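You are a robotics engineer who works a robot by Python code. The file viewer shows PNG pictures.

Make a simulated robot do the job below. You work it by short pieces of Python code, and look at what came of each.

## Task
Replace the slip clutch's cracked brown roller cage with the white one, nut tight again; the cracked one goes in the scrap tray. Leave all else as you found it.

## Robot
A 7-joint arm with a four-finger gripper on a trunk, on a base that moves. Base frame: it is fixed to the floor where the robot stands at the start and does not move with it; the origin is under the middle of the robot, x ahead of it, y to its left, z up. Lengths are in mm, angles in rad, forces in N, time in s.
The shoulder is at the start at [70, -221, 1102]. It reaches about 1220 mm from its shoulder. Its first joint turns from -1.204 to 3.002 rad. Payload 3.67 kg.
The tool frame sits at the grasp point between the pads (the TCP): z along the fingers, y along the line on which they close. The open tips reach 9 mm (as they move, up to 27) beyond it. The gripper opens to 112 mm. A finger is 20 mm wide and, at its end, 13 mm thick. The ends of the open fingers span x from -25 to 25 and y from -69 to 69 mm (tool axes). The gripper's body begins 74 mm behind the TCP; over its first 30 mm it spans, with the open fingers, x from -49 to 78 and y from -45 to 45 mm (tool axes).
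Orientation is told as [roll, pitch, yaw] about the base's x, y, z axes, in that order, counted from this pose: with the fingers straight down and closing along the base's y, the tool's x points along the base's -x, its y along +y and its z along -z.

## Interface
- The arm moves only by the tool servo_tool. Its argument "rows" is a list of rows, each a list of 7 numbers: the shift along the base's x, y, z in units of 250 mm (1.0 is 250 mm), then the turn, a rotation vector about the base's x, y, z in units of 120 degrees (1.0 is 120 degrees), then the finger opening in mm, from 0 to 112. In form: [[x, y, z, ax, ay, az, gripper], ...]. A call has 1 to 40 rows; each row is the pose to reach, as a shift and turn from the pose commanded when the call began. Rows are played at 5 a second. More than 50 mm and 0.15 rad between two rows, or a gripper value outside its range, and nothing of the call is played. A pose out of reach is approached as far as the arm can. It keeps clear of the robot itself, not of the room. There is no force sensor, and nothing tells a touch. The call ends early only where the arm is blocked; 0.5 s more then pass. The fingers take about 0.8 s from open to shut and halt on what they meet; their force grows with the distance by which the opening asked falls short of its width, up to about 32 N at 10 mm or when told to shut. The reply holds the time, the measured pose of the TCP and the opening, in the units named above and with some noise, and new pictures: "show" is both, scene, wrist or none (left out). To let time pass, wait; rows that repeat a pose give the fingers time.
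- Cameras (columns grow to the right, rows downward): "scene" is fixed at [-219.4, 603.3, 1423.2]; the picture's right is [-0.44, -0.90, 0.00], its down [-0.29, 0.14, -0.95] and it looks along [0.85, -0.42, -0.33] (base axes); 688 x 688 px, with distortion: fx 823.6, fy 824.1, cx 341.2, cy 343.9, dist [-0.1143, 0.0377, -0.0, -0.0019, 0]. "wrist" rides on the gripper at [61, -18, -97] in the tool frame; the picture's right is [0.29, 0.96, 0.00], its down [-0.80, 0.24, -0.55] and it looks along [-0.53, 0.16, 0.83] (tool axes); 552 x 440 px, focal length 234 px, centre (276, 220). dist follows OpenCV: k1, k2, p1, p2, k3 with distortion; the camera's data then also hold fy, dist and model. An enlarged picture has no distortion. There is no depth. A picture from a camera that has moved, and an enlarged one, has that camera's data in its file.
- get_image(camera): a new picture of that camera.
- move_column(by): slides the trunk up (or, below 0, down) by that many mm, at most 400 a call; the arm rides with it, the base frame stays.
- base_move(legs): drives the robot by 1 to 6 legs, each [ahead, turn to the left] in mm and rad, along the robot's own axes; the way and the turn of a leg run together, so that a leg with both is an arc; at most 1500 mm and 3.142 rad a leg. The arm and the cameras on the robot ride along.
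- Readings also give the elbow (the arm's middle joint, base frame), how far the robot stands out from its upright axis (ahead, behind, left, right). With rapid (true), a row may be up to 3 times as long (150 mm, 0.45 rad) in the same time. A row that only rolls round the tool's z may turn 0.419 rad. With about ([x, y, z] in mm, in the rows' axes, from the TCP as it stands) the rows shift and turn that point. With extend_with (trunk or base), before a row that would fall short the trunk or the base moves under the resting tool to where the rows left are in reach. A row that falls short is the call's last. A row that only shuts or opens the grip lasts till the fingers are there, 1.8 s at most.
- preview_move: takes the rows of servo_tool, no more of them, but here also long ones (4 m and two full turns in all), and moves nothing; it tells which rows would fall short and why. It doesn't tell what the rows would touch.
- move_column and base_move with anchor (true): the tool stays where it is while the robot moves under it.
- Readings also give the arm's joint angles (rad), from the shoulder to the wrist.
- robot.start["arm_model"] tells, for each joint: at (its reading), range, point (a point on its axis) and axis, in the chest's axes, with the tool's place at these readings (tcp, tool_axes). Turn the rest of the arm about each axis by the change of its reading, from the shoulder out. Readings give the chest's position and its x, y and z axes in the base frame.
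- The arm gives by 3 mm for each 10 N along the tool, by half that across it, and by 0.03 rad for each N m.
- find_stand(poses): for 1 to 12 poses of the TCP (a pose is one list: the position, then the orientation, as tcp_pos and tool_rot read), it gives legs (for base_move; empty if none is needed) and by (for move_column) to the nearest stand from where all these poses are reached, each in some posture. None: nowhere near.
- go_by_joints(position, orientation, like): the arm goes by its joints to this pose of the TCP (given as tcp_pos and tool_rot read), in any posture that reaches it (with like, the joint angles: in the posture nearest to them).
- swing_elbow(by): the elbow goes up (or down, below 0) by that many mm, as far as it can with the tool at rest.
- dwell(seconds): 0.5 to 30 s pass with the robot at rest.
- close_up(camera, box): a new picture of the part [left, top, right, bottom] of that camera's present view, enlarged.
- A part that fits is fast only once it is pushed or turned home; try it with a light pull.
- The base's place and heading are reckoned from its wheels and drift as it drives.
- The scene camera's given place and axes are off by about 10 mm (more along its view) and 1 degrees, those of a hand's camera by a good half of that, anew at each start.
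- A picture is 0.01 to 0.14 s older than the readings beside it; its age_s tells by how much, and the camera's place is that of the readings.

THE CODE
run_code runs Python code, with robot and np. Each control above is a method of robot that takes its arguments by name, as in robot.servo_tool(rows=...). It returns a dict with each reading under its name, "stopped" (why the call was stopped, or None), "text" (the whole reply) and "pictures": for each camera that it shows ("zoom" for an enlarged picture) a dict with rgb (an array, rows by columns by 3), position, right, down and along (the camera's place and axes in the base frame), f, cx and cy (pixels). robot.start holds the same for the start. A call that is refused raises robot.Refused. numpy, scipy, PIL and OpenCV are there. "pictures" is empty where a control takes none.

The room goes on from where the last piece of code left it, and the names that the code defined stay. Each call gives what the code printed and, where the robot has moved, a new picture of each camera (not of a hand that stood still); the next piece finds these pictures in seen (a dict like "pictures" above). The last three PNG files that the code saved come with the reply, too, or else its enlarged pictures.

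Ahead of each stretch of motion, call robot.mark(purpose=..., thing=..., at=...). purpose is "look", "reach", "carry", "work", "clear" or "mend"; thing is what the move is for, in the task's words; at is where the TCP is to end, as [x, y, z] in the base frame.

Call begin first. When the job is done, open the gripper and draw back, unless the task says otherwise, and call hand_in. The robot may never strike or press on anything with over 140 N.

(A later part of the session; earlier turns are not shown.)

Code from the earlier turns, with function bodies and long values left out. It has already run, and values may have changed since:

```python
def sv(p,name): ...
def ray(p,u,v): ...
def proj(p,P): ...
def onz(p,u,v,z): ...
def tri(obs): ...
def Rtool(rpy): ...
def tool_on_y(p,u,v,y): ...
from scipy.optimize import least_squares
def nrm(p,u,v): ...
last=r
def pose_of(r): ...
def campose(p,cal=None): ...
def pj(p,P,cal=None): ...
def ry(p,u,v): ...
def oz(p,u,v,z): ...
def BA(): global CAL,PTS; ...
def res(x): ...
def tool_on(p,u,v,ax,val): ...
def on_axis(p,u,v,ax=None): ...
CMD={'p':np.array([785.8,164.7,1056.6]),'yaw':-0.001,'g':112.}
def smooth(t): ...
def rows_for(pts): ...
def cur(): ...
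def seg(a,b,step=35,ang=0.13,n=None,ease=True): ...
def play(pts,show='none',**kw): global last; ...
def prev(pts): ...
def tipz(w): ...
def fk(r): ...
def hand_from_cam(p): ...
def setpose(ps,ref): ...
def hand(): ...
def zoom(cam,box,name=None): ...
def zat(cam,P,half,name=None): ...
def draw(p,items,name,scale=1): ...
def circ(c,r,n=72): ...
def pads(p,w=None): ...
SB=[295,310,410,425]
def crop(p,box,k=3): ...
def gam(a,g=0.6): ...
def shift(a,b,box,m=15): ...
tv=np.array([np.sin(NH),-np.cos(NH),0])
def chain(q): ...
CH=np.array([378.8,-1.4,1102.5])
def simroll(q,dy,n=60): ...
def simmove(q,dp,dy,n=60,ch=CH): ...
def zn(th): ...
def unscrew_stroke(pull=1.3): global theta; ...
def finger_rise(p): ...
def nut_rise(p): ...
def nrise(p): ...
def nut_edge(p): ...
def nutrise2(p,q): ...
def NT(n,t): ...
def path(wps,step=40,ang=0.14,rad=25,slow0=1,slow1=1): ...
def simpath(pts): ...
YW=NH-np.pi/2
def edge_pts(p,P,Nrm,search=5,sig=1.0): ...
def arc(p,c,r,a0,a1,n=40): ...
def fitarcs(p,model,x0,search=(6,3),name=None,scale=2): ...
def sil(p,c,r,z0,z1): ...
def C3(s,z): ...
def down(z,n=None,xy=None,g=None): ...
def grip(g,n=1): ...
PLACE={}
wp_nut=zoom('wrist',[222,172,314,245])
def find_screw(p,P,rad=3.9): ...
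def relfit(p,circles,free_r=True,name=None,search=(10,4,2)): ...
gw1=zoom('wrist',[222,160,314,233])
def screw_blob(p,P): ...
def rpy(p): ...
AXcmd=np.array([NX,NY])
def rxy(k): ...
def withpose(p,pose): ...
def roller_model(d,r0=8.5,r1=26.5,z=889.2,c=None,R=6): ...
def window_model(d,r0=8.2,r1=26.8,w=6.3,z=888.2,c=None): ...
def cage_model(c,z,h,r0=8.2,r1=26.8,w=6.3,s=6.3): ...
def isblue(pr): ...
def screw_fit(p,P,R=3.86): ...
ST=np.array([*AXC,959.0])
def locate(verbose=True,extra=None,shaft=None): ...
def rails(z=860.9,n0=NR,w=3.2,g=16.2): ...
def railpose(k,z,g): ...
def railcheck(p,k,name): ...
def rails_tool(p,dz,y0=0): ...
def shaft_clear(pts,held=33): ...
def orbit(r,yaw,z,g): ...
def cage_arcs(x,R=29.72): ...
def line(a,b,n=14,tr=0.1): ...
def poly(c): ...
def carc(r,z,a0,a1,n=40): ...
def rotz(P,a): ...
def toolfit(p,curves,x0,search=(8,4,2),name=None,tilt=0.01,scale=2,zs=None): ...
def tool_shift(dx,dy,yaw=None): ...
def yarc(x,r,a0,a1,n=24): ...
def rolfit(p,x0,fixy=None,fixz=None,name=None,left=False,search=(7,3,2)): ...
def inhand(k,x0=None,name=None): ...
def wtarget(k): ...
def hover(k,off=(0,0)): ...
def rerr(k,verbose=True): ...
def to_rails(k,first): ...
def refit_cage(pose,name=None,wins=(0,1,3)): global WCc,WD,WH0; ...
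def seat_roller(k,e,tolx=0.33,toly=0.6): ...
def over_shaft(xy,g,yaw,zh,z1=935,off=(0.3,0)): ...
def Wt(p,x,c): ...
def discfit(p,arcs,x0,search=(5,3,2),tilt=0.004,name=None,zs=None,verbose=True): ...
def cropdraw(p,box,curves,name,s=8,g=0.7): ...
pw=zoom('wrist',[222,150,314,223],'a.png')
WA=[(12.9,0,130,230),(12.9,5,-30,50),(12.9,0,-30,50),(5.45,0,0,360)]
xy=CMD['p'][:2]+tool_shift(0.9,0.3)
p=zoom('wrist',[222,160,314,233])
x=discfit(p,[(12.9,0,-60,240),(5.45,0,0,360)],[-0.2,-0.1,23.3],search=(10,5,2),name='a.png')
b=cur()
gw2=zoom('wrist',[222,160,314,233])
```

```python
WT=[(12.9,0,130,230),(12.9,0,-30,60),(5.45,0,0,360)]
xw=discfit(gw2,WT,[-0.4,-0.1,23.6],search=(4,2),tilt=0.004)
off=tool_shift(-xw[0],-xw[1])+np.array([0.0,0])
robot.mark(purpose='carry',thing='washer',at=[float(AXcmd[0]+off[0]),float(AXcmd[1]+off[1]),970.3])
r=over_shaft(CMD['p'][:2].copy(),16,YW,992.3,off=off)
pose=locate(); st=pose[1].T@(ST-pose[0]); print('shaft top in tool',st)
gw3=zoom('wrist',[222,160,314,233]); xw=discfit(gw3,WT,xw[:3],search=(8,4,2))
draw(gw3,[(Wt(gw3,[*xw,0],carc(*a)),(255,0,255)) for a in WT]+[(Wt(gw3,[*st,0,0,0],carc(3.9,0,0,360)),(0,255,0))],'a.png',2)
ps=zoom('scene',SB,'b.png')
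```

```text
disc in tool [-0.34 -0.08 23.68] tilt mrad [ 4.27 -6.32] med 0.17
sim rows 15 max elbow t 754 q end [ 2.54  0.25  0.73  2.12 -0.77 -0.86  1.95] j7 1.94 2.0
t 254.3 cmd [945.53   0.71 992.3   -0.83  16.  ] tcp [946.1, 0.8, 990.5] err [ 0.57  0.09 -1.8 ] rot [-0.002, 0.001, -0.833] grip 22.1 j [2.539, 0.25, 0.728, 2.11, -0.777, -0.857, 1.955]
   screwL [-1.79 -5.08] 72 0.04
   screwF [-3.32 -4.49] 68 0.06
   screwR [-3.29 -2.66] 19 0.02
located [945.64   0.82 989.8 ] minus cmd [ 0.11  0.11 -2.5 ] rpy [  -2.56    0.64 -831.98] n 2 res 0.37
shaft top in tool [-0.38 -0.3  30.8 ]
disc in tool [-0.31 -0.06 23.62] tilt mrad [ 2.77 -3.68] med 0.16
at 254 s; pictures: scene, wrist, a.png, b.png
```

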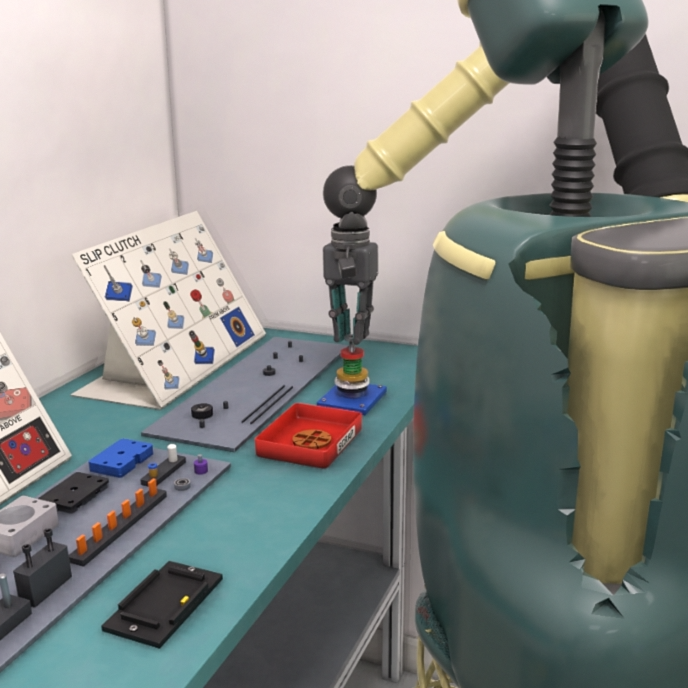

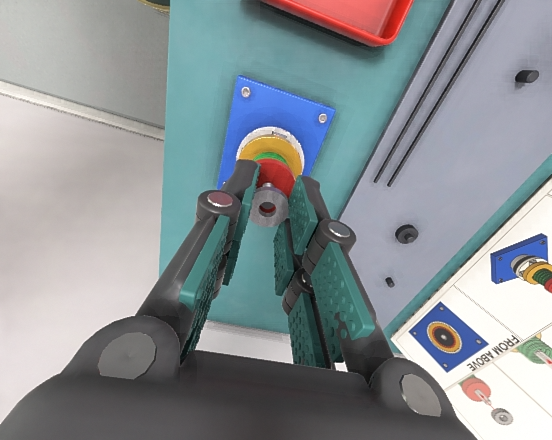

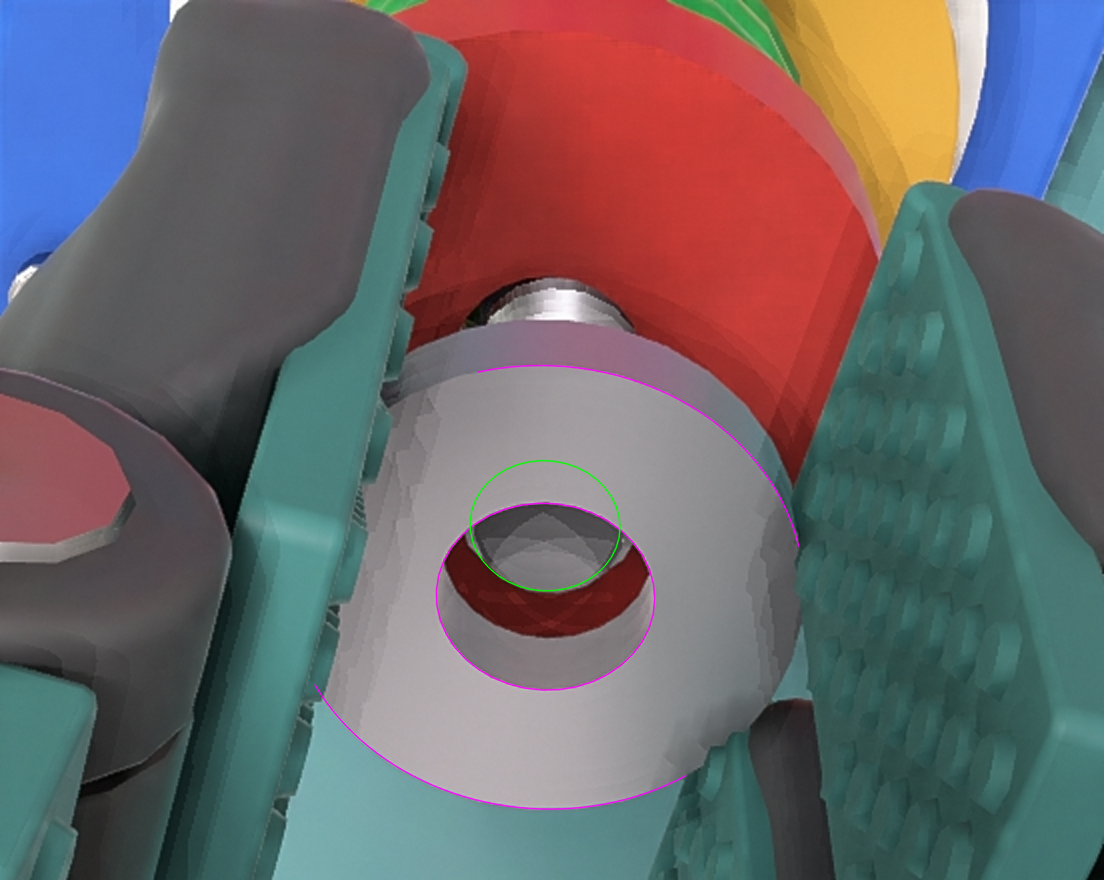

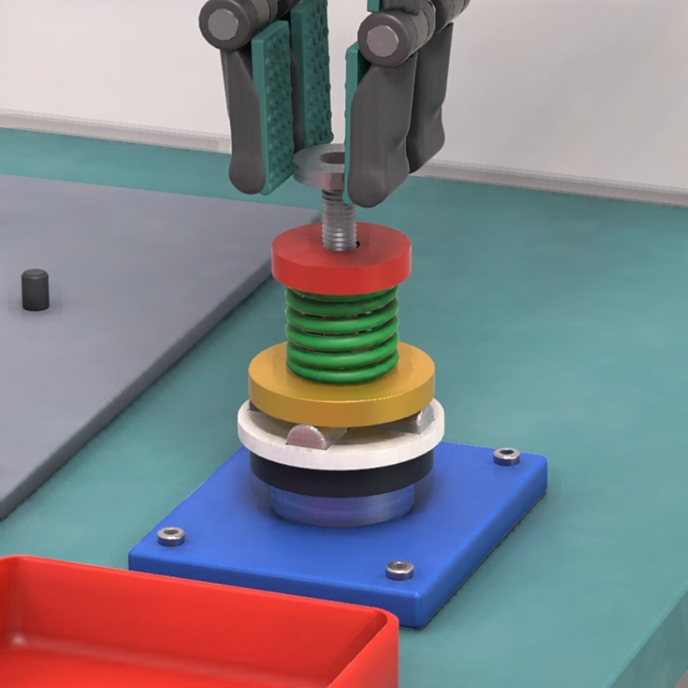

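```python
xy=CMD['p'][:2]+tool_shift(-0.05,-0.25)
robot.mark(purpose='carry',thing='washer',at=[float(xy[0]),float(xy[1]),970.5])
r=play(path([[*xy,985.5,YW,16]],slow0=2,slow1=2.5))
p=zoom('wrist',[222,160,314,233]); x=discfit(p,WT[:2]+[(12.9,5,-30,50)],xw[:3],search=(8,4,2),tilt=0.02,name='a.png',zs=0.2)
pose=locate(); st=pose[1].T@(ST-pose[0]); print('shaft top in tool',st)
ps=zoom('scene',SB,'b.png')
```

```text
t 255.2 cmd [945.37   0.5  985.5   -0.83  16.  ] tcp [945.9, 1.8, 983.0] err [ 0.53  1.3  -2.5 ] rot [-0.002, 0.001, -0.833] grip 22.1 j [2.536, 0.244, 0.721, 2.114, -0.782, -0.843, 1.958]
disc in tool [-0.26 -0.08 23.56] tilt mrad [ 2.63 -3.54] med 0.14
   screwL [-1.91 -4.87] 72 0.04
   screwF [-5.18 -4.89] 66 0.06
   screwR [-4.2  -1.95] 12 0.26
located [945.39   0.97 983.83] minus cmd [ 0.02  0.46 -1.67] rpy [  -0.84    0.2  -830.55] n 2 res 0.32
shaft top in tool [-0.63 -0.28 24.83]
at 255 s; pictures: scene, wrist, a.png, b.png
```

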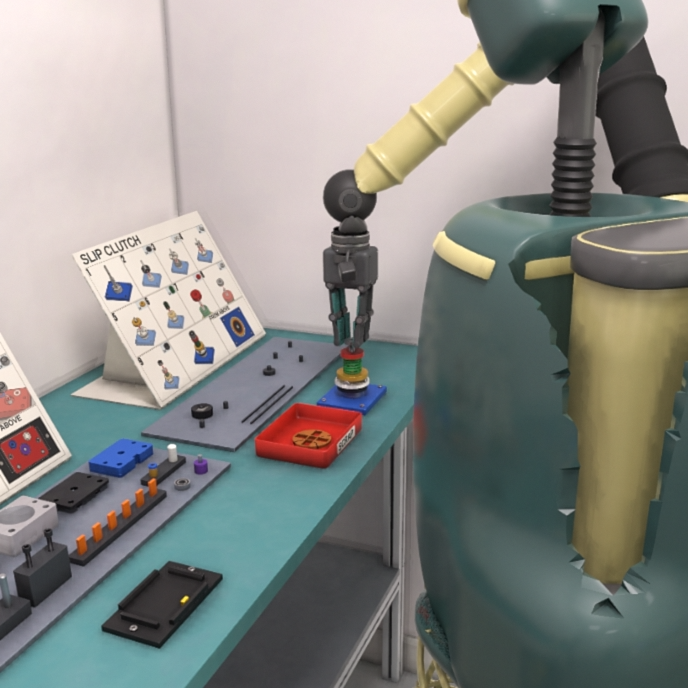

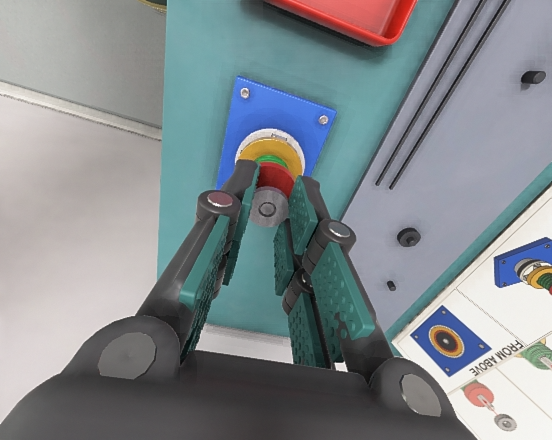

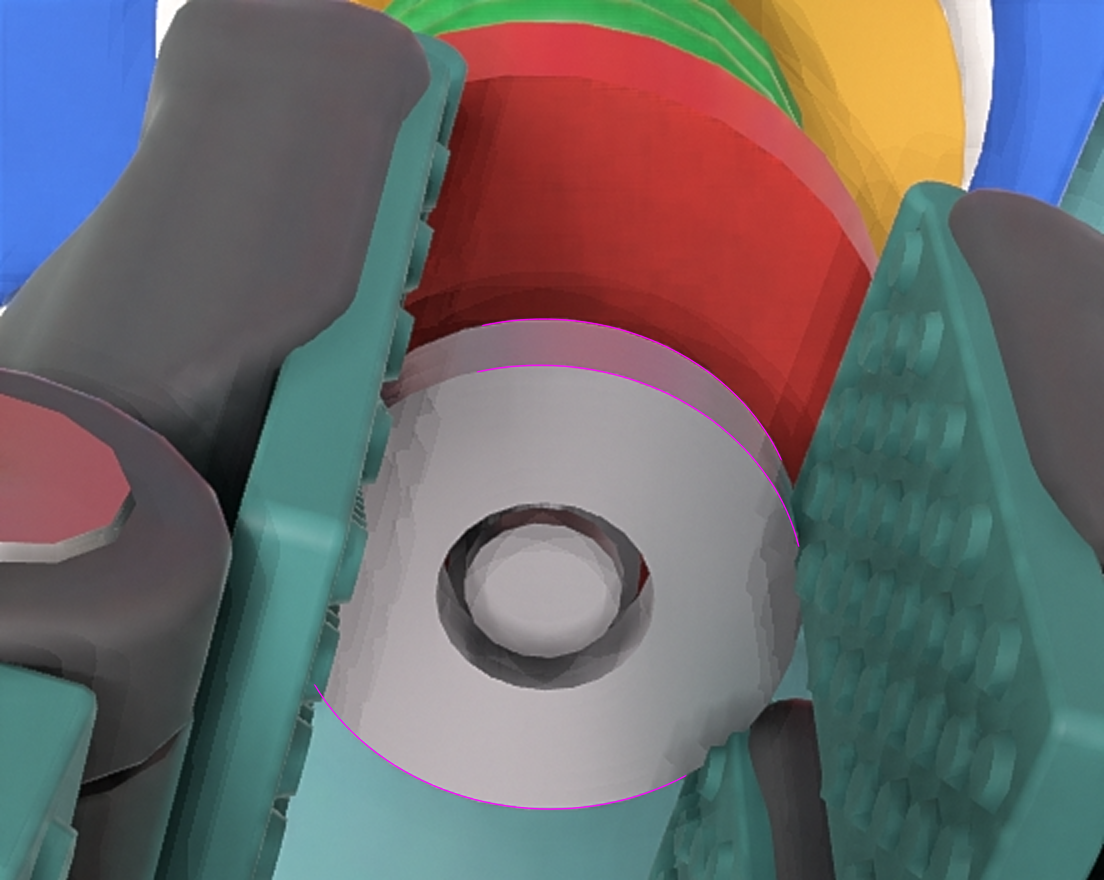

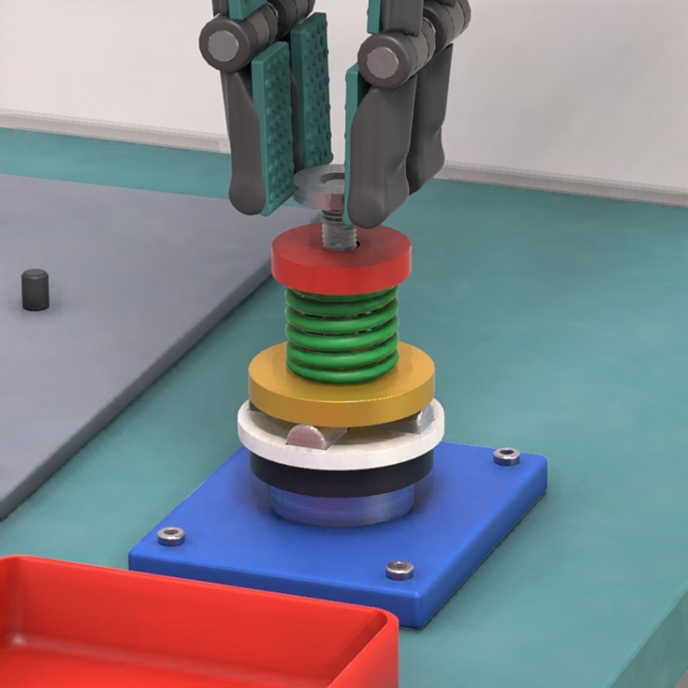

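```python
xy=CMD['p'][:2]+tool_shift(-0.15,-0.1)
r=play(path([[*xy,970.5,YW,16]],slow0=1.5,slow1=2))
p=zoom('wrist',[222,160,314,233]); x=discfit(p,WT[:2]+[(12.9,5,-30,50)],xw[:3],search=(8,4,2),tilt=0.02,name='a.png',zs=0.2)
pose=locate(); st=pose[1].T@(ST-pose[0]); print('shaft top in tool',st,'bottom',pose[0][2]-x[2]-5)
ps=zoom('scene',SB,'b.png')
```

```text
t 256.3 cmd [945.4    0.32 970.5   -0.83  16.  ] tcp [945.3, 0.4, 970.0] err [-0.1   0.08 -0.5 ] rot [-0.002, 0.001, -0.833] grip 22.1 j [2.519, 0.237, 0.714, 2.119, -0.803, -0.822, 1.972]
disc in tool [-0.32 -0.07 23.65] tilt mrad [ 4.76 -7.73] med 0.15
   screwL [ 0.49 -4.96] 72 0.02
   screwF [ 0.53 -4.12] 72 0.04
located [945.79   0.19 970.1 ] minus cmd [ 0.39 -0.14 -0.4 ] rpy [  -0.61   -1.1  -830.77] n 2 res 0.3
shaft top in tool [ 0.23 -0.06 11.1 ] bottom 941.450144332277
at 256 s; pictures: scene, wrist, a.png, b.png
```

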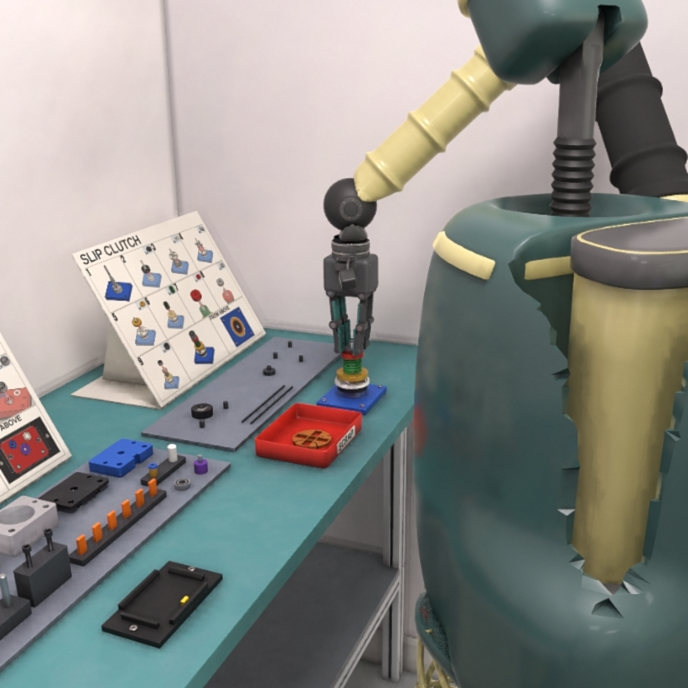

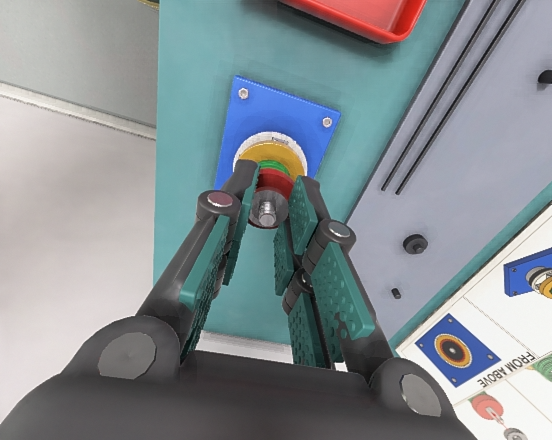

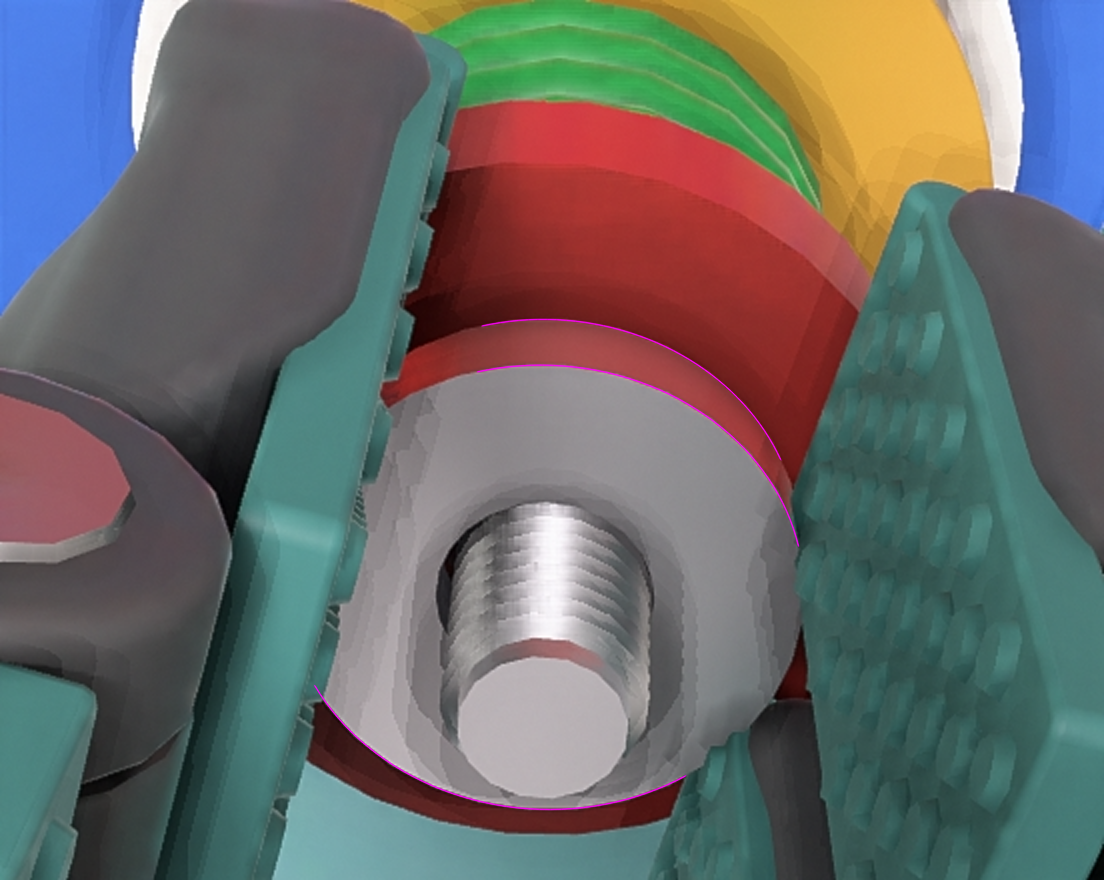

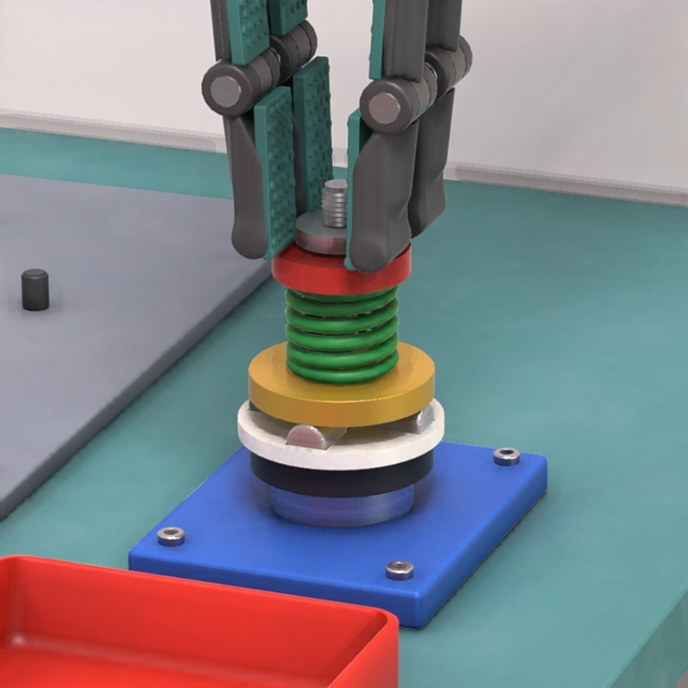

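```python
p0=cur()
robot.mark(purpose='clear',thing='washer',at=[float(p0[0]),float(p0[1]),1004.])
r=play(grip(38))
c=PLACE['nut']
robot.mark(purpose='reach',thing='nut',at=[float(c[0]),float(c[1]),float(c[2])])
d=(c[:2]-p0[:2])/np.linalg.norm(c[:2]-p0[:2])
pts=path([[p0[0],p0[1],1006,YW,42],[*(p0[:2]+60*d),1004,YW,46],[c[0],c[1],942,YW,48],[c[0],c[1],c[2]+17,YW,48]],rad=20,slow0=1.2,slow1=1.2)
simpath(pts)
r=play(pts)
pn=zoom('wrist',[222,160,314,233])
NA=[(17.5,0,100,260),(17.5,14,-50,50),(17.5,0,-50,50),(5.3,0,0,360)]
def gdraw(p,items,name,g=0.55,scale=2):
    q=dict(p); q['rgb']=gam(p['rgb'],g); draw(q,items,name,scale)
gdraw(pn,[(Wt(pn,[0,0,33,0,0,0],carc(*a)),(255,0,255)) for a in NA],'a.png')
gdraw(wp_nut,[(Wt(wp_nut,[0,0,16.4,0,0,0],carc(*a)),(255,0,255)) for a in NA],'c.png')
zw_seated=zoom('scene',SB,'b.png')
```

```text
t 256.9 cmd [945.4    0.32 970.5   -0.83  38.  ] tcp [945.4, 0.5, 969.7] err [-0.    0.18 -0.8 ] rot [-0.002, 0.001, -0.833] grip 38.2 j [2.517, 0.237, 0.712, 2.119, -0.803, -0.822, 1.972]
sim rows 15 max elbow t 757 q end [ 2.29 -0.2   0.86  1.67 -0.69 -0.86  2.07] j7 1.95 2.07
t 260.2 cmd [989.95 257.98 903.8   -0.83  48.  ] tcp [991.7, 258.6, 902.5] err [ 1.75  0.62 -1.3 ] rot [0.002, -0.003, -0.83] grip 47.1 j [2.297, -0.202, 0.848, 1.672, -0.684, -0.853, 2.066]
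at 260 s; pictures: scene, wrist, a.png, c.png, b.png
```

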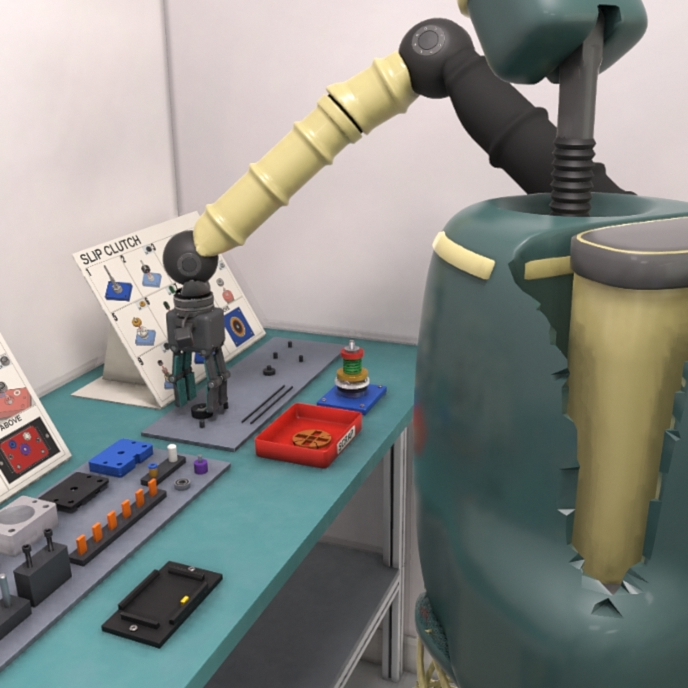

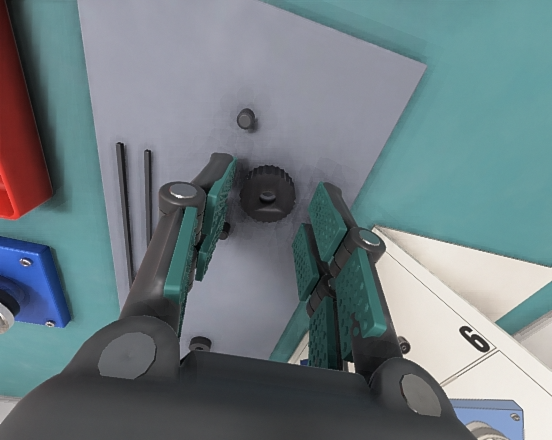

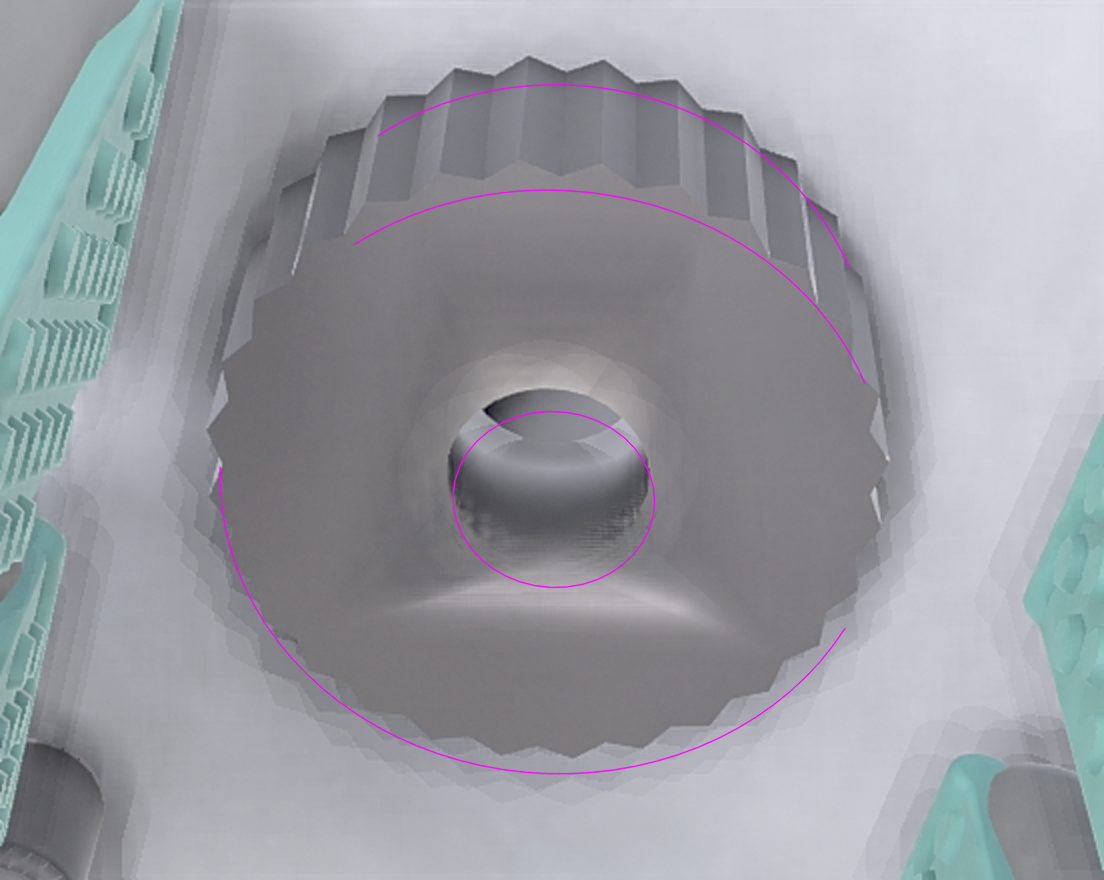

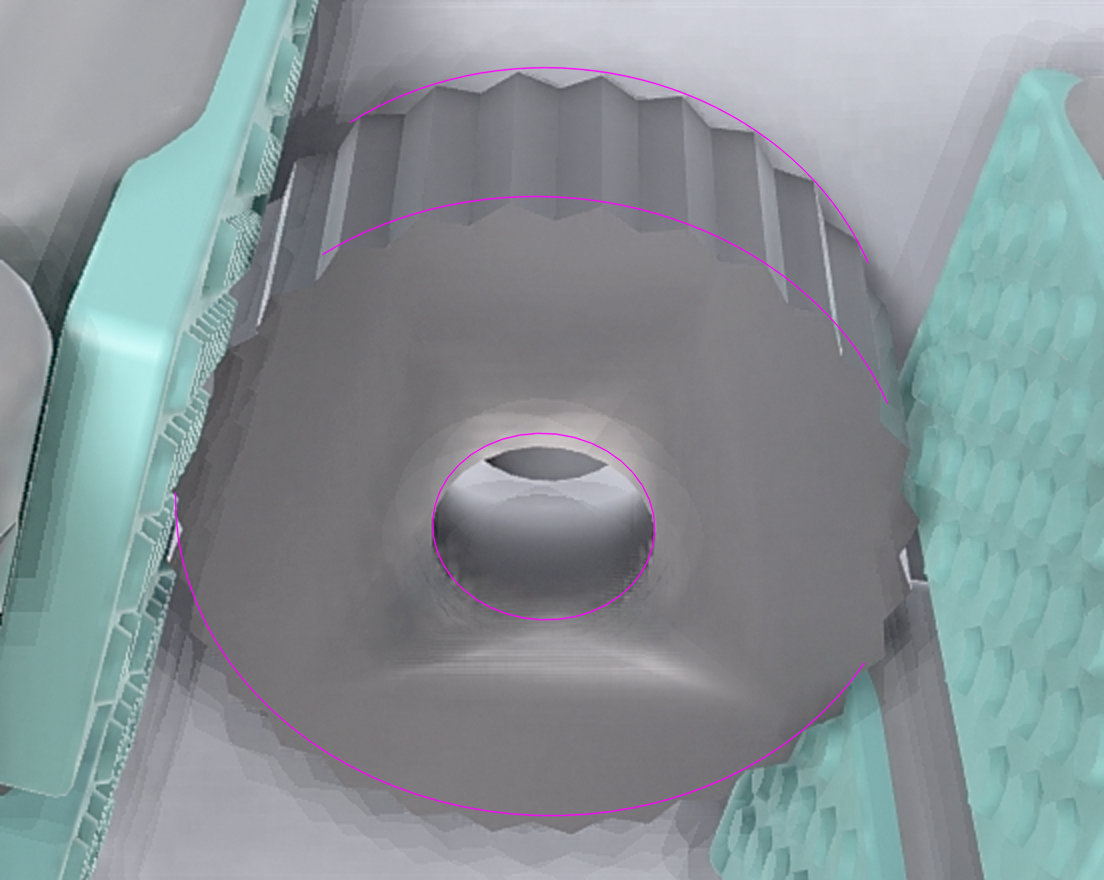

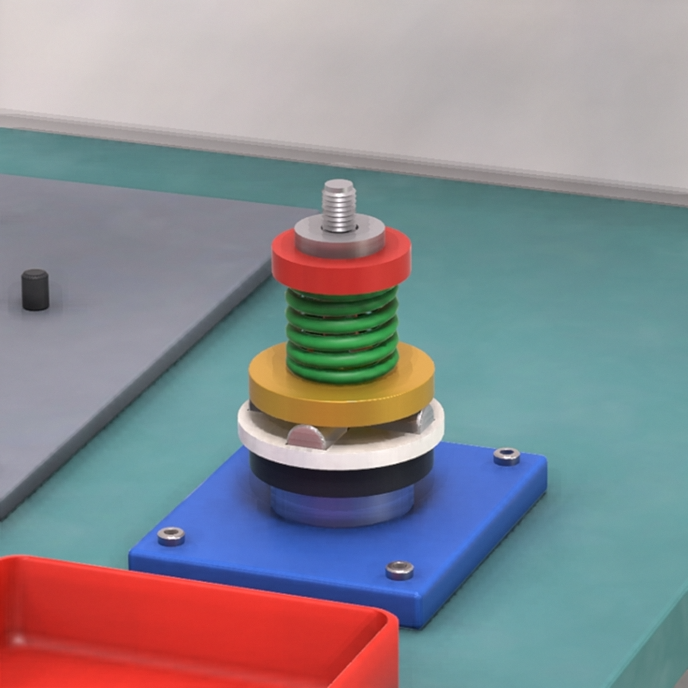

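```python
def tipfit(p,top,bot,x0,r=None,s=2):
    top=np.array(top,float)/s; bot=np.array(bot,float)/s
    def f(x):
        rr=x[3] if r is None else r; out=[]
        for pts_,z in ((top,0),(bot,14)):
            uv=pj(p,Wt(p,[*x[:3],0,0,0],carc(rr,z,0,360,1441)))
            for e in pts_:
                j=np.argmin(((uv[:-1]-e)**2).sum(1)); t=uv[j+1]-uv[j]; t/=np.linalg.norm(t); d=e-uv[j]; out.append(d[0]*t[1]-d[1]*t[0])
        return np.array(out+[(x[3]-17.7)*0.01])
    o=least_squares(f,list(x0)+[17.7]); print(o.x,np.abs(o.fun).max().round(2)); return o.x
T1=[(520,160),(603,164),(683,185),(440,172),(208,429),(888,460),(572,758),(502,755),(641,748),(709,725),(769,691),(819,645),(432,737),(211,497),(224,362),(877,392)]
B1=[(529,56),(604,60),(678,80),(743,114),(797,160),(838,216),(455,68),(386,96),(329,137),(282,189)]
T2=[(490,831),(570,833),(918,522),(906,445),(174,492),(510,206),(603,208)]
B2=[(519,72),(602,75),(683,97),(754,132),(814,181),(436,86),(361,116)]
for r_ in (None,17.5,18):
    tipfit(pn,T1,B1,[1,0,33],r_); tipfit(wp_nut,T2,B2,[0,0,16],r_)
print(pn['tp'],wp_nut['tp'])
```

```text
[ 1.49 -0.72 32.5  17.72] 1.06
[ 2.06 -0.38 12.02 17.17] 1.63
[ 2.28 -0.89 31.01 17.7 ] 1.07
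[ 0.89 -0.13 13.91 17.7 ] 2.09
[ 0.47 -0.49 34.43 17.7 ] 1.06
[-0.9   0.26 16.78 17.7 ] 2.75
[990.34 258.09 902.78] [990.01 258.75 885.92]
at 260 s; pictures: none, as the robot has not moved
```

```python
xy=CMD['p'][:2]+tool_shift(1.0,-0.55)
robot.mark(purpose='reach',thing='nut',at=[float(xy[0]),float(xy[1]),886.9])
r=play(down(886.9,xy=xy,g=44))
p=zoom('wrist',[222,172,314,245])
NT_=[(17.7,0,100,260),(17.7,14,-50,50),(17.7,0,-50,50),(5.3,0,0,360)]
gdraw(p,[(Wt(p,[0,0,16.4,0,0,0],carc(*a)),(255,0,255)) for a in NT_],'a.png')
q=np.array(last['joint angles']); a=cur()
qc=simmove(q,np.array([945.7,0.4,984])-a[:3],0)[-1][0]
print(qc)
for dy in (2.6,-2.0):
    out=simmove(qc,[0,0,0],dy,n=int(abs(dy)*20))
    for i,(qq,e) in enumerate(out):
        if i%4==3: print(round(YW+dy*(i+1)/len(out),2),qq,e,round(e@tv))
```

```text
t 261.3 cmd [988.87 258.35 886.9   -0.83  44.  ] tcp [990.1, 258.8, 885.7] err [ 1.23  0.45 -1.2 ] rot [0.004, -0.004, -0.835] grip 43.8 j [2.276, -0.209, 0.841, 1.676, -0.707, -0.834, 2.084]
[ 2.54  0.24  0.72  2.12 -0.78 -0.83  1.96]
-0.63 [ 2.51  0.27  0.75  2.12 -0.83 -0.86  1.8 ] [ 769.32 -339.17 1496.8 ] 769
-0.43 [ 2.48  0.3   0.79  2.12 -0.88 -0.9   1.64] [ 778.16 -353.62 1484.8 ] 786
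-0.23 [ 2.45  0.33  0.82  2.12 -0.92 -0.93  1.47] [ 786.52 -366.89 1472.54] 801
-0.03 [ 2.42  0.36  0.86  2.12 -0.95 -0.96  1.3 ] [ 794.37 -378.96 1460.18] 815
0.17 [ 2.39  0.38  0.89  2.12 -0.99 -0.99  1.13] [ 801.69 -389.86 1447.89] 828
0.37 [ 2.36  0.4   0.92  2.12 -1.02 -1.02  0.95] [ 808.51 -399.64 1435.77] 840
0.57 [ 2.33  0.42  0.95  2.12 -1.04 -1.05  0.77] [ 814.83 -408.39 1423.91] 851
0.77 [ 2.31  0.44  0.99  2.12 -1.06 -1.08  0.59] [ 820.7  -416.18 1412.37] 861
0.97 [ 2.28  0.45  1.02  2.12 -1.08 -1.11  0.4 ] [ 826.14 -423.1  1401.19] 870
1.17 [ 2.25  0.47  1.04  2.12 -1.1  -1.14  0.21] [ 831.19 -429.24 1390.38] 877
1.37 [ 2.23  0.48  1.07  2.12 -1.12 -1.16  0.03] [ 835.89 -434.67 1379.96] 885
1.57 [ 2.2   0.49  1.1   2.12 -1.14 -1.19 -0.16] [ 840.27 -439.48 1369.92] 891
1.77 [ 2.18  0.5   1.12  2.12 -1.15 -1.21 -0.35] [ 844.35 -443.72 1360.26] 897
-1.03 [ 2.57  0.21  0.68  2.12 -0.73 -0.8   2.11] [ 750.4  -307.24 1519.24] 733
-1.23 [ 2.6   0.17  0.65  2.12 -0.67 -0.77  2.26] [ 740.48 -289.94 1529.32] 713
-1.43 [ 2.63  0.14  0.61  2.12 -0.61 -0.74  2.41] [ 730.45 -271.89 1538.42] 693
-1.63 [ 2.65  0.1   0.58  2.12 -0.54 -0.72  2.55] [ 720.42 -253.31 1546.41] 673
-1.83 [ 2.67  0.06  0.55  2.12 -0.46 -0.69  2.68] [ 710.5  -234.38 1553.22] 652
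-2.03 [ 2.7   0.02  0.52  2.12 -0.39 -0.68  2.81] [ 700.76 -215.26 1558.83] 631
-2.23 [ 2.72 -0.02  0.49  2.12 -0.31 -0.66  2.94] [ 691.25 -196.08 1563.24] 611
-2.43 [ 2.74 -0.06  0.47  2.12 -0.23 -0.65  3.07] [ 681.99 -176.89 1566.5 ] 590
-2.63 [ 2.76 -0.1   0.44  2.12 -0.15 -0.64  3.19] [ 672.98 -157.73 1568.65] 570
-2.83 [ 2.77 -0.13  0.41  2.11 -0.06 -0.64  3.32] [ 664.2  -138.57 1569.72] 550
at 261 s; pictures: scene, wrist, a.png
```

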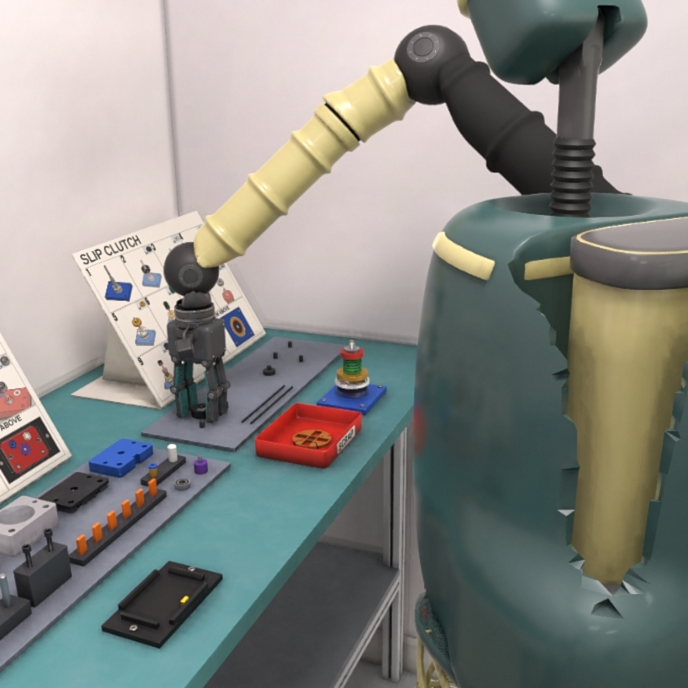

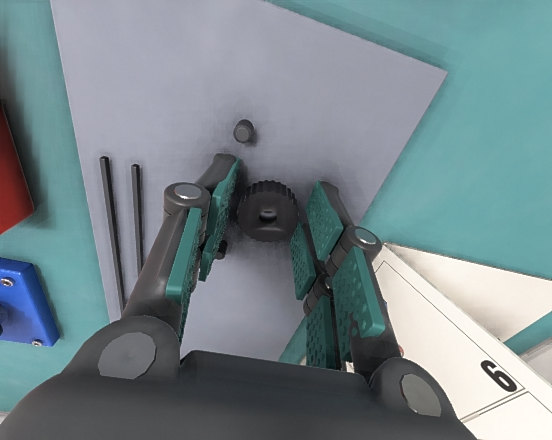

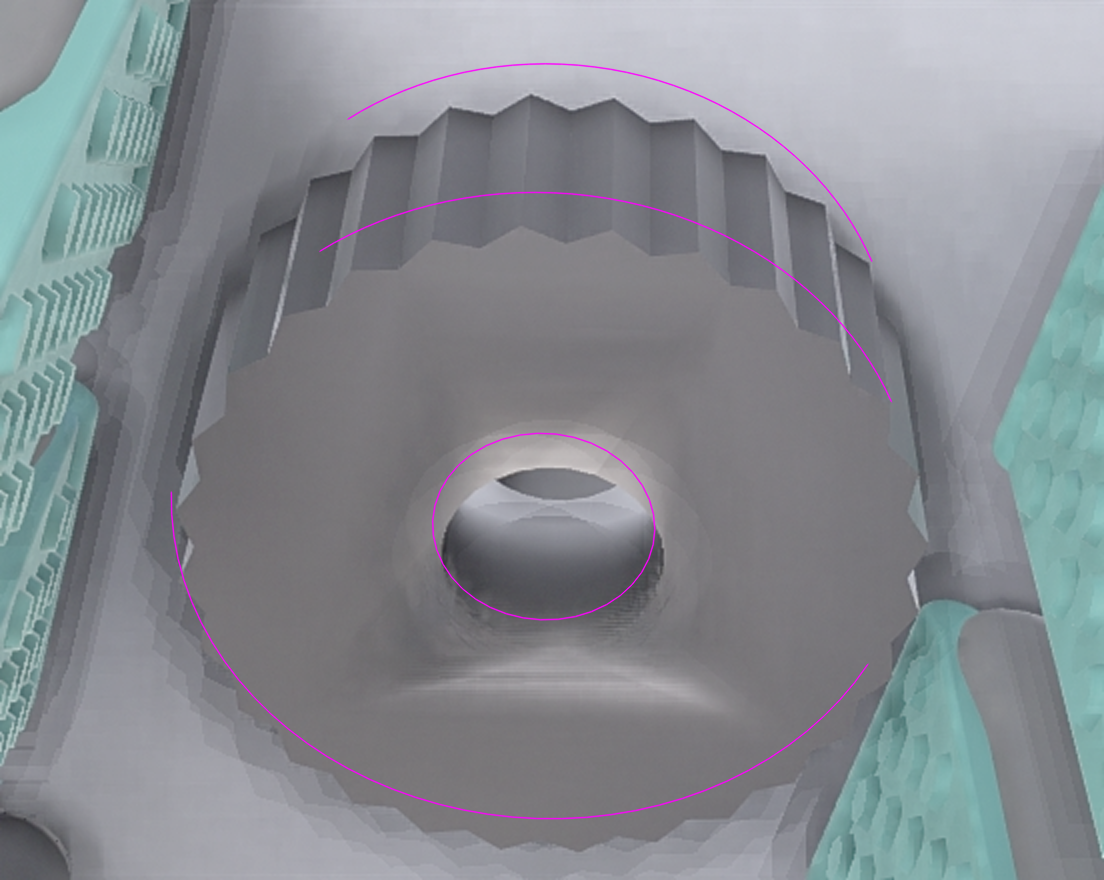

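```python
xy=CMD['p'][:2]+tool_shift(-1.1,0.6)
r=play([[*xy,886.9,YW,41],[*xy,886.9,YW,20]])
gn1=zoom('wrist',[222,172,314,245])
gdraw(gn1,[(Wt(gn1,[0,0,16.4,0,0,0],carc(*a)),(255,0,255)) for a in NT_],'a.png')
```

```text
t 261.9 cmd [990.05 257.94 886.9   -0.83  20.  ] tcp [990.4, 258.3, 885.6] err [ 0.35  0.36 -1.3 ] rot [0.004, -0.004, -0.835] grip 33.5 j [2.274, -0.209, 0.84, 1.674, -0.705, -0.834, 2.082]
at 262 s; pictures: scene, wrist, a.png
```

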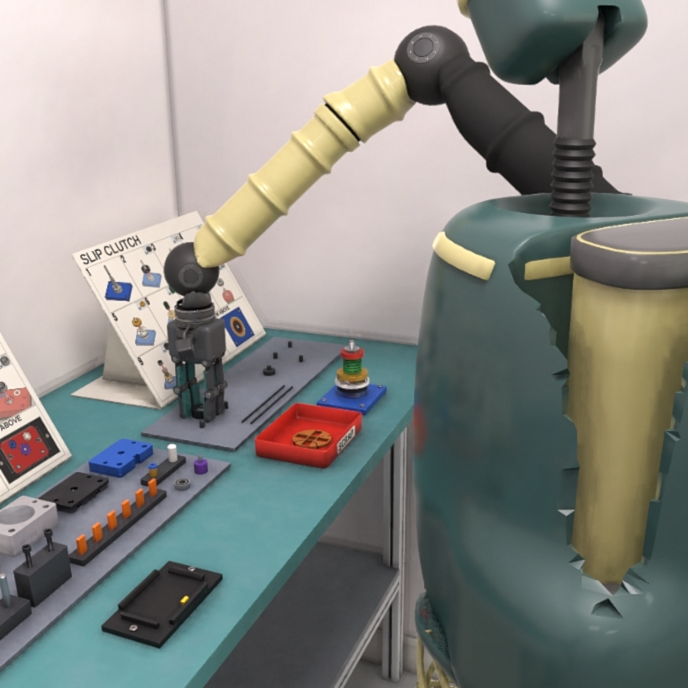

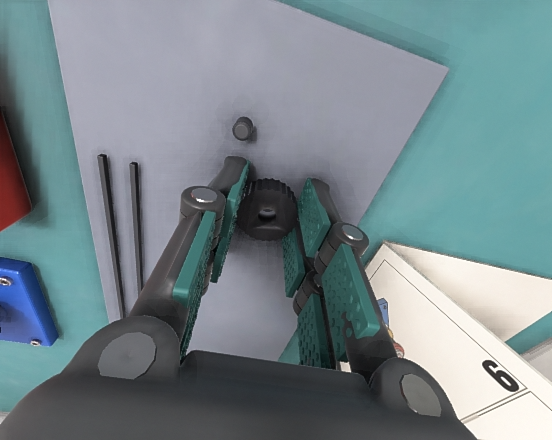

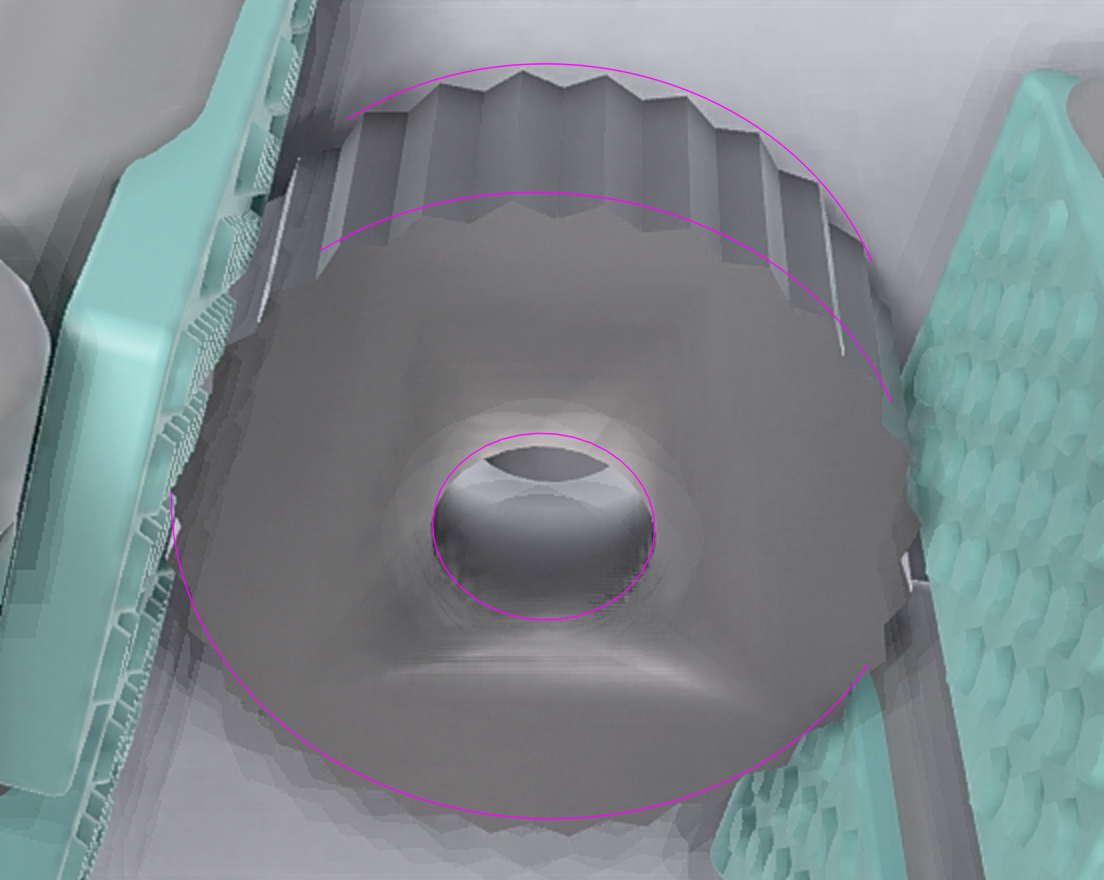

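```python
def nullstep(q,s,n=20):
    q=np.array(q,float)
    for i in range(n):
        pts,ax,R=chain(q); J=np.array([np.concatenate([np.cross(ax[k],pts[7]-pts[k])/1000,ax[k]]) for k in range(7)]).T
        v=np.linalg.svd(J)[2][-1]
        if v[2]>0: v=-v
        q=q+v*s/n
    return q
def rng(q,y0):
    up=simmove(q,[0,0,0],4.5,n=90); dn=simmove(q,[0,0,0],-2.5,n=50)
    hi=y0+0.05*sum(1 for _ in __import__('itertools').takewhile(lambda o:o[1]@tv<866 and o[0][6]>-2.85,up))
    k=sum(1 for _ in __import__('itertools').takewhile(lambda o:o[0][6]<2.87,dn)); lo=y0-0.05*k
    return round(lo,2),round(hi,2),dn[max(k-1,0)]
for s in (0,0.1,0.2,0.3,0.4,0.5,0.6,0.8):
    qq=nullstep(qc,s); e=chain(qq)[0][3]+CH; print(s,qq,e,round(e@tv),rng(qq,YW))
print([ (j['range']) for j in robot.start['arm_model']['joints']] if 'joints' in robot.start['arm_model'] else robot.start['arm_model'].keys())
print(last['text'])
```

```text
0 [ 2.54  0.24  0.72  2.12 -0.78 -0.83  1.96] [ 760.07 -323.6  1508.33] 751 (-2.08, 0.87, (array([ 2.7 ,  0.01,  0.51,  2.12, -0.37, -0.67,  2.84]), array([ 698.36, -210.47, 1560.04])))
0.1 [ 2.57  0.21  0.68  2.12 -0.73 -0.8   1.91] [ 750.15 -306.89 1519.48] 732 (-2.23, 1.07, (array([ 2.74, -0.06,  0.47,  2.12, -0.23, -0.65,  2.86]), array([ 681.52, -176.23, 1566.67])))
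0.2 [ 2.6   0.17  0.65  2.12 -0.67 -0.77  1.86] [ 740.43 -290.12 1529.33] 714 (-2.33, 1.27, (array([ 2.77, -0.12,  0.43,  2.12, -0.1 , -0.64,  2.85]), array([ 668.03, -147.65, 1569.49])))
0.3 [ 2.62  0.14  0.62  2.12 -0.61 -0.74  1.81] [ 730.96 -273.38 1537.92] 695 (-2.43, 1.42, (array([ 2.79, -0.17,  0.39,  2.12,  0.02, -0.64,  2.84]), array([ 655.32, -119.7 , 1569.95])))
0.4 [ 2.65  0.1   0.59  2.12 -0.55 -0.72  1.75] [ 721.78 -256.78 1545.33] 676 (-2.58, 1.62, (array([ 2.82, -0.24,  0.35,  2.11,  0.16, -0.64,  2.87]), array([ 641.18,  -87.19, 1567.68])))
0.5 [ 2.67  0.07  0.56  2.12 -0.48 -0.7   1.7 ] [ 712.89 -240.37 1551.63] 658 (-2.68, 1.77, (array([ 2.84, -0.3 ,  0.31,  2.11,  0.27, -0.66,  2.86]), array([ 629.68,  -59.6 , 1563.41])))
0.6 [ 2.69  0.04  0.53  2.12 -0.42 -0.68  1.64] [ 704.3  -224.18 1556.91] 640 (-2.78, 1.92, (array([ 2.86, -0.36,  0.28,  2.11,  0.38, -0.68,  2.86]), array([ 618.64,  -31.95, 1556.95])))
0.8 [ 2.73 -0.03  0.48  2.12 -0.29 -0.65  1.52] [ 687.99 -192.48 1564.72] 606 (-2.93, 2.27, (array([ 2.89, -0.47,  0.22,  2.11,  0.56, -0.74,  2.85]), array([ 599.91,   18.25, 1539.36])))
dict_keys(['at', 'range', 'point', 'axis', 'slides', 'tcp', 'tool_axes'])
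t: 261.9
tcp_pos: [990.4, 258.3, 885.6]
tool_rot: [0.004, -0.004, -0.835]
grip_width: 33.5
joint angles: [2.274, -0.209, 0.84, 1.674, -0.705, -0.834, 2.082]
elbow: [844.9, -87.4, 1405.9]
joints allow a turn about the tool's z of: [0.524, -5.411]
trunk travel left (down, up): [-550.0, 290.0]
robot x, y, heading: [379.1, -1.4, -0.0]
stands out: [670.0, 280.0, 326.0, 301.0]
chest position: [378.1, -1.3, 1101.4]
chest axes: [[1.0, -0.0011, -0.0002], [0.0011, 1.0, 0.0], [0.0002, 0.0, 1.0]]
at 262 s; pictures: none, as the robot has not moved
```

```python
q=np.array(last['joint angles']); a=cur(); e0=chain(q)[0][3]+CH
for s in (0.2,0.3,0.35,0.4,0.45,0.5):
    qq=nullstep(q,s); e=chain(qq)[0][3]+CH
    q1=simmove(qq,[0,0,100],0)[-1][0]; q2=simmove(q1,np.array([945.7,0.4,984])-a[:3]-[0,0,100],0)[-1][0]
    print(s,'dz',round(e[2]-e0[2],1),e,q2,rng(q2,YW)[:2])
```

```text
0.2 dz 16.4 [ 825.19  -62.74 1425.67] [ 2.6   0.17  0.65  2.12 -0.67 -0.77  1.86] (-2.33, 1.27)
0.3 dz 22.9 [ 813.8   -50.11 1432.17] [ 2.62  0.14  0.62  2.12 -0.6  -0.74  1.81] (-2.43, 1.47)
0.35 dz 25.7 [ 808.15  -43.84 1435.03] [ 2.64  0.12  0.6   2.12 -0.57 -0.73  1.78] (-2.53, 1.52)
0.4 dz 28.3 [ 802.52  -37.6  1437.63] [ 2.65  0.1   0.58  2.12 -0.54 -0.72  1.75] (-2.58, 1.62)
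0.45 dz 30.7 [ 796.93  -31.4  1440.  ] [ 2.66  0.08  0.57  2.12 -0.5  -0.7   1.72] (-2.63, 1.72)
0.5 dz 32.8 [ 791.37  -25.24 1442.14] [ 2.67  0.07  0.56  2.12 -0.47 -0.69  1.69] (-2.68, 1.82)
at 262 s; pictures: none, as the robot has not moved
```

```python
robot.mark(purpose='carry',thing='nut',at=[945.7,0.4,984.0])
r=robot.swing_elbow(by=29); last=r; print(r['text'])
gn=zoom('wrist',[222,172,314,245])
print(shift(gn1,gn,[180,20,380,120],8) if True else '')
```

```text
t: 262.8
tcp_pos: [990.6, 258.0, 885.6]
tool_rot: [0.004, -0.003, -0.83]
grip_width: 33.5
joint angles: [2.325, -0.255, 0.785, 1.674, -0.592, -0.791, 2.002]
elbow: [828.9, -67.0, 1424.6]
trunk travel left (down, up): [-550.0, 290.0]
robot x, y, heading: [379.2, -1.4, -0.0]
stands out: [673.0, 280.0, 328.0, 304.0]
chest position: [378.8, -2.8, 1101.6]
chest axes: [[1.0, -0.0011, -0.0004], [0.0011, 1.0, 0.0003], [0.0004, -0.0003, 1.0]]
(array([ 0.07, -0.04]), np.float32(0.99910575))
at 263 s; pictures: scene, wrist, 931_zoom.png
```

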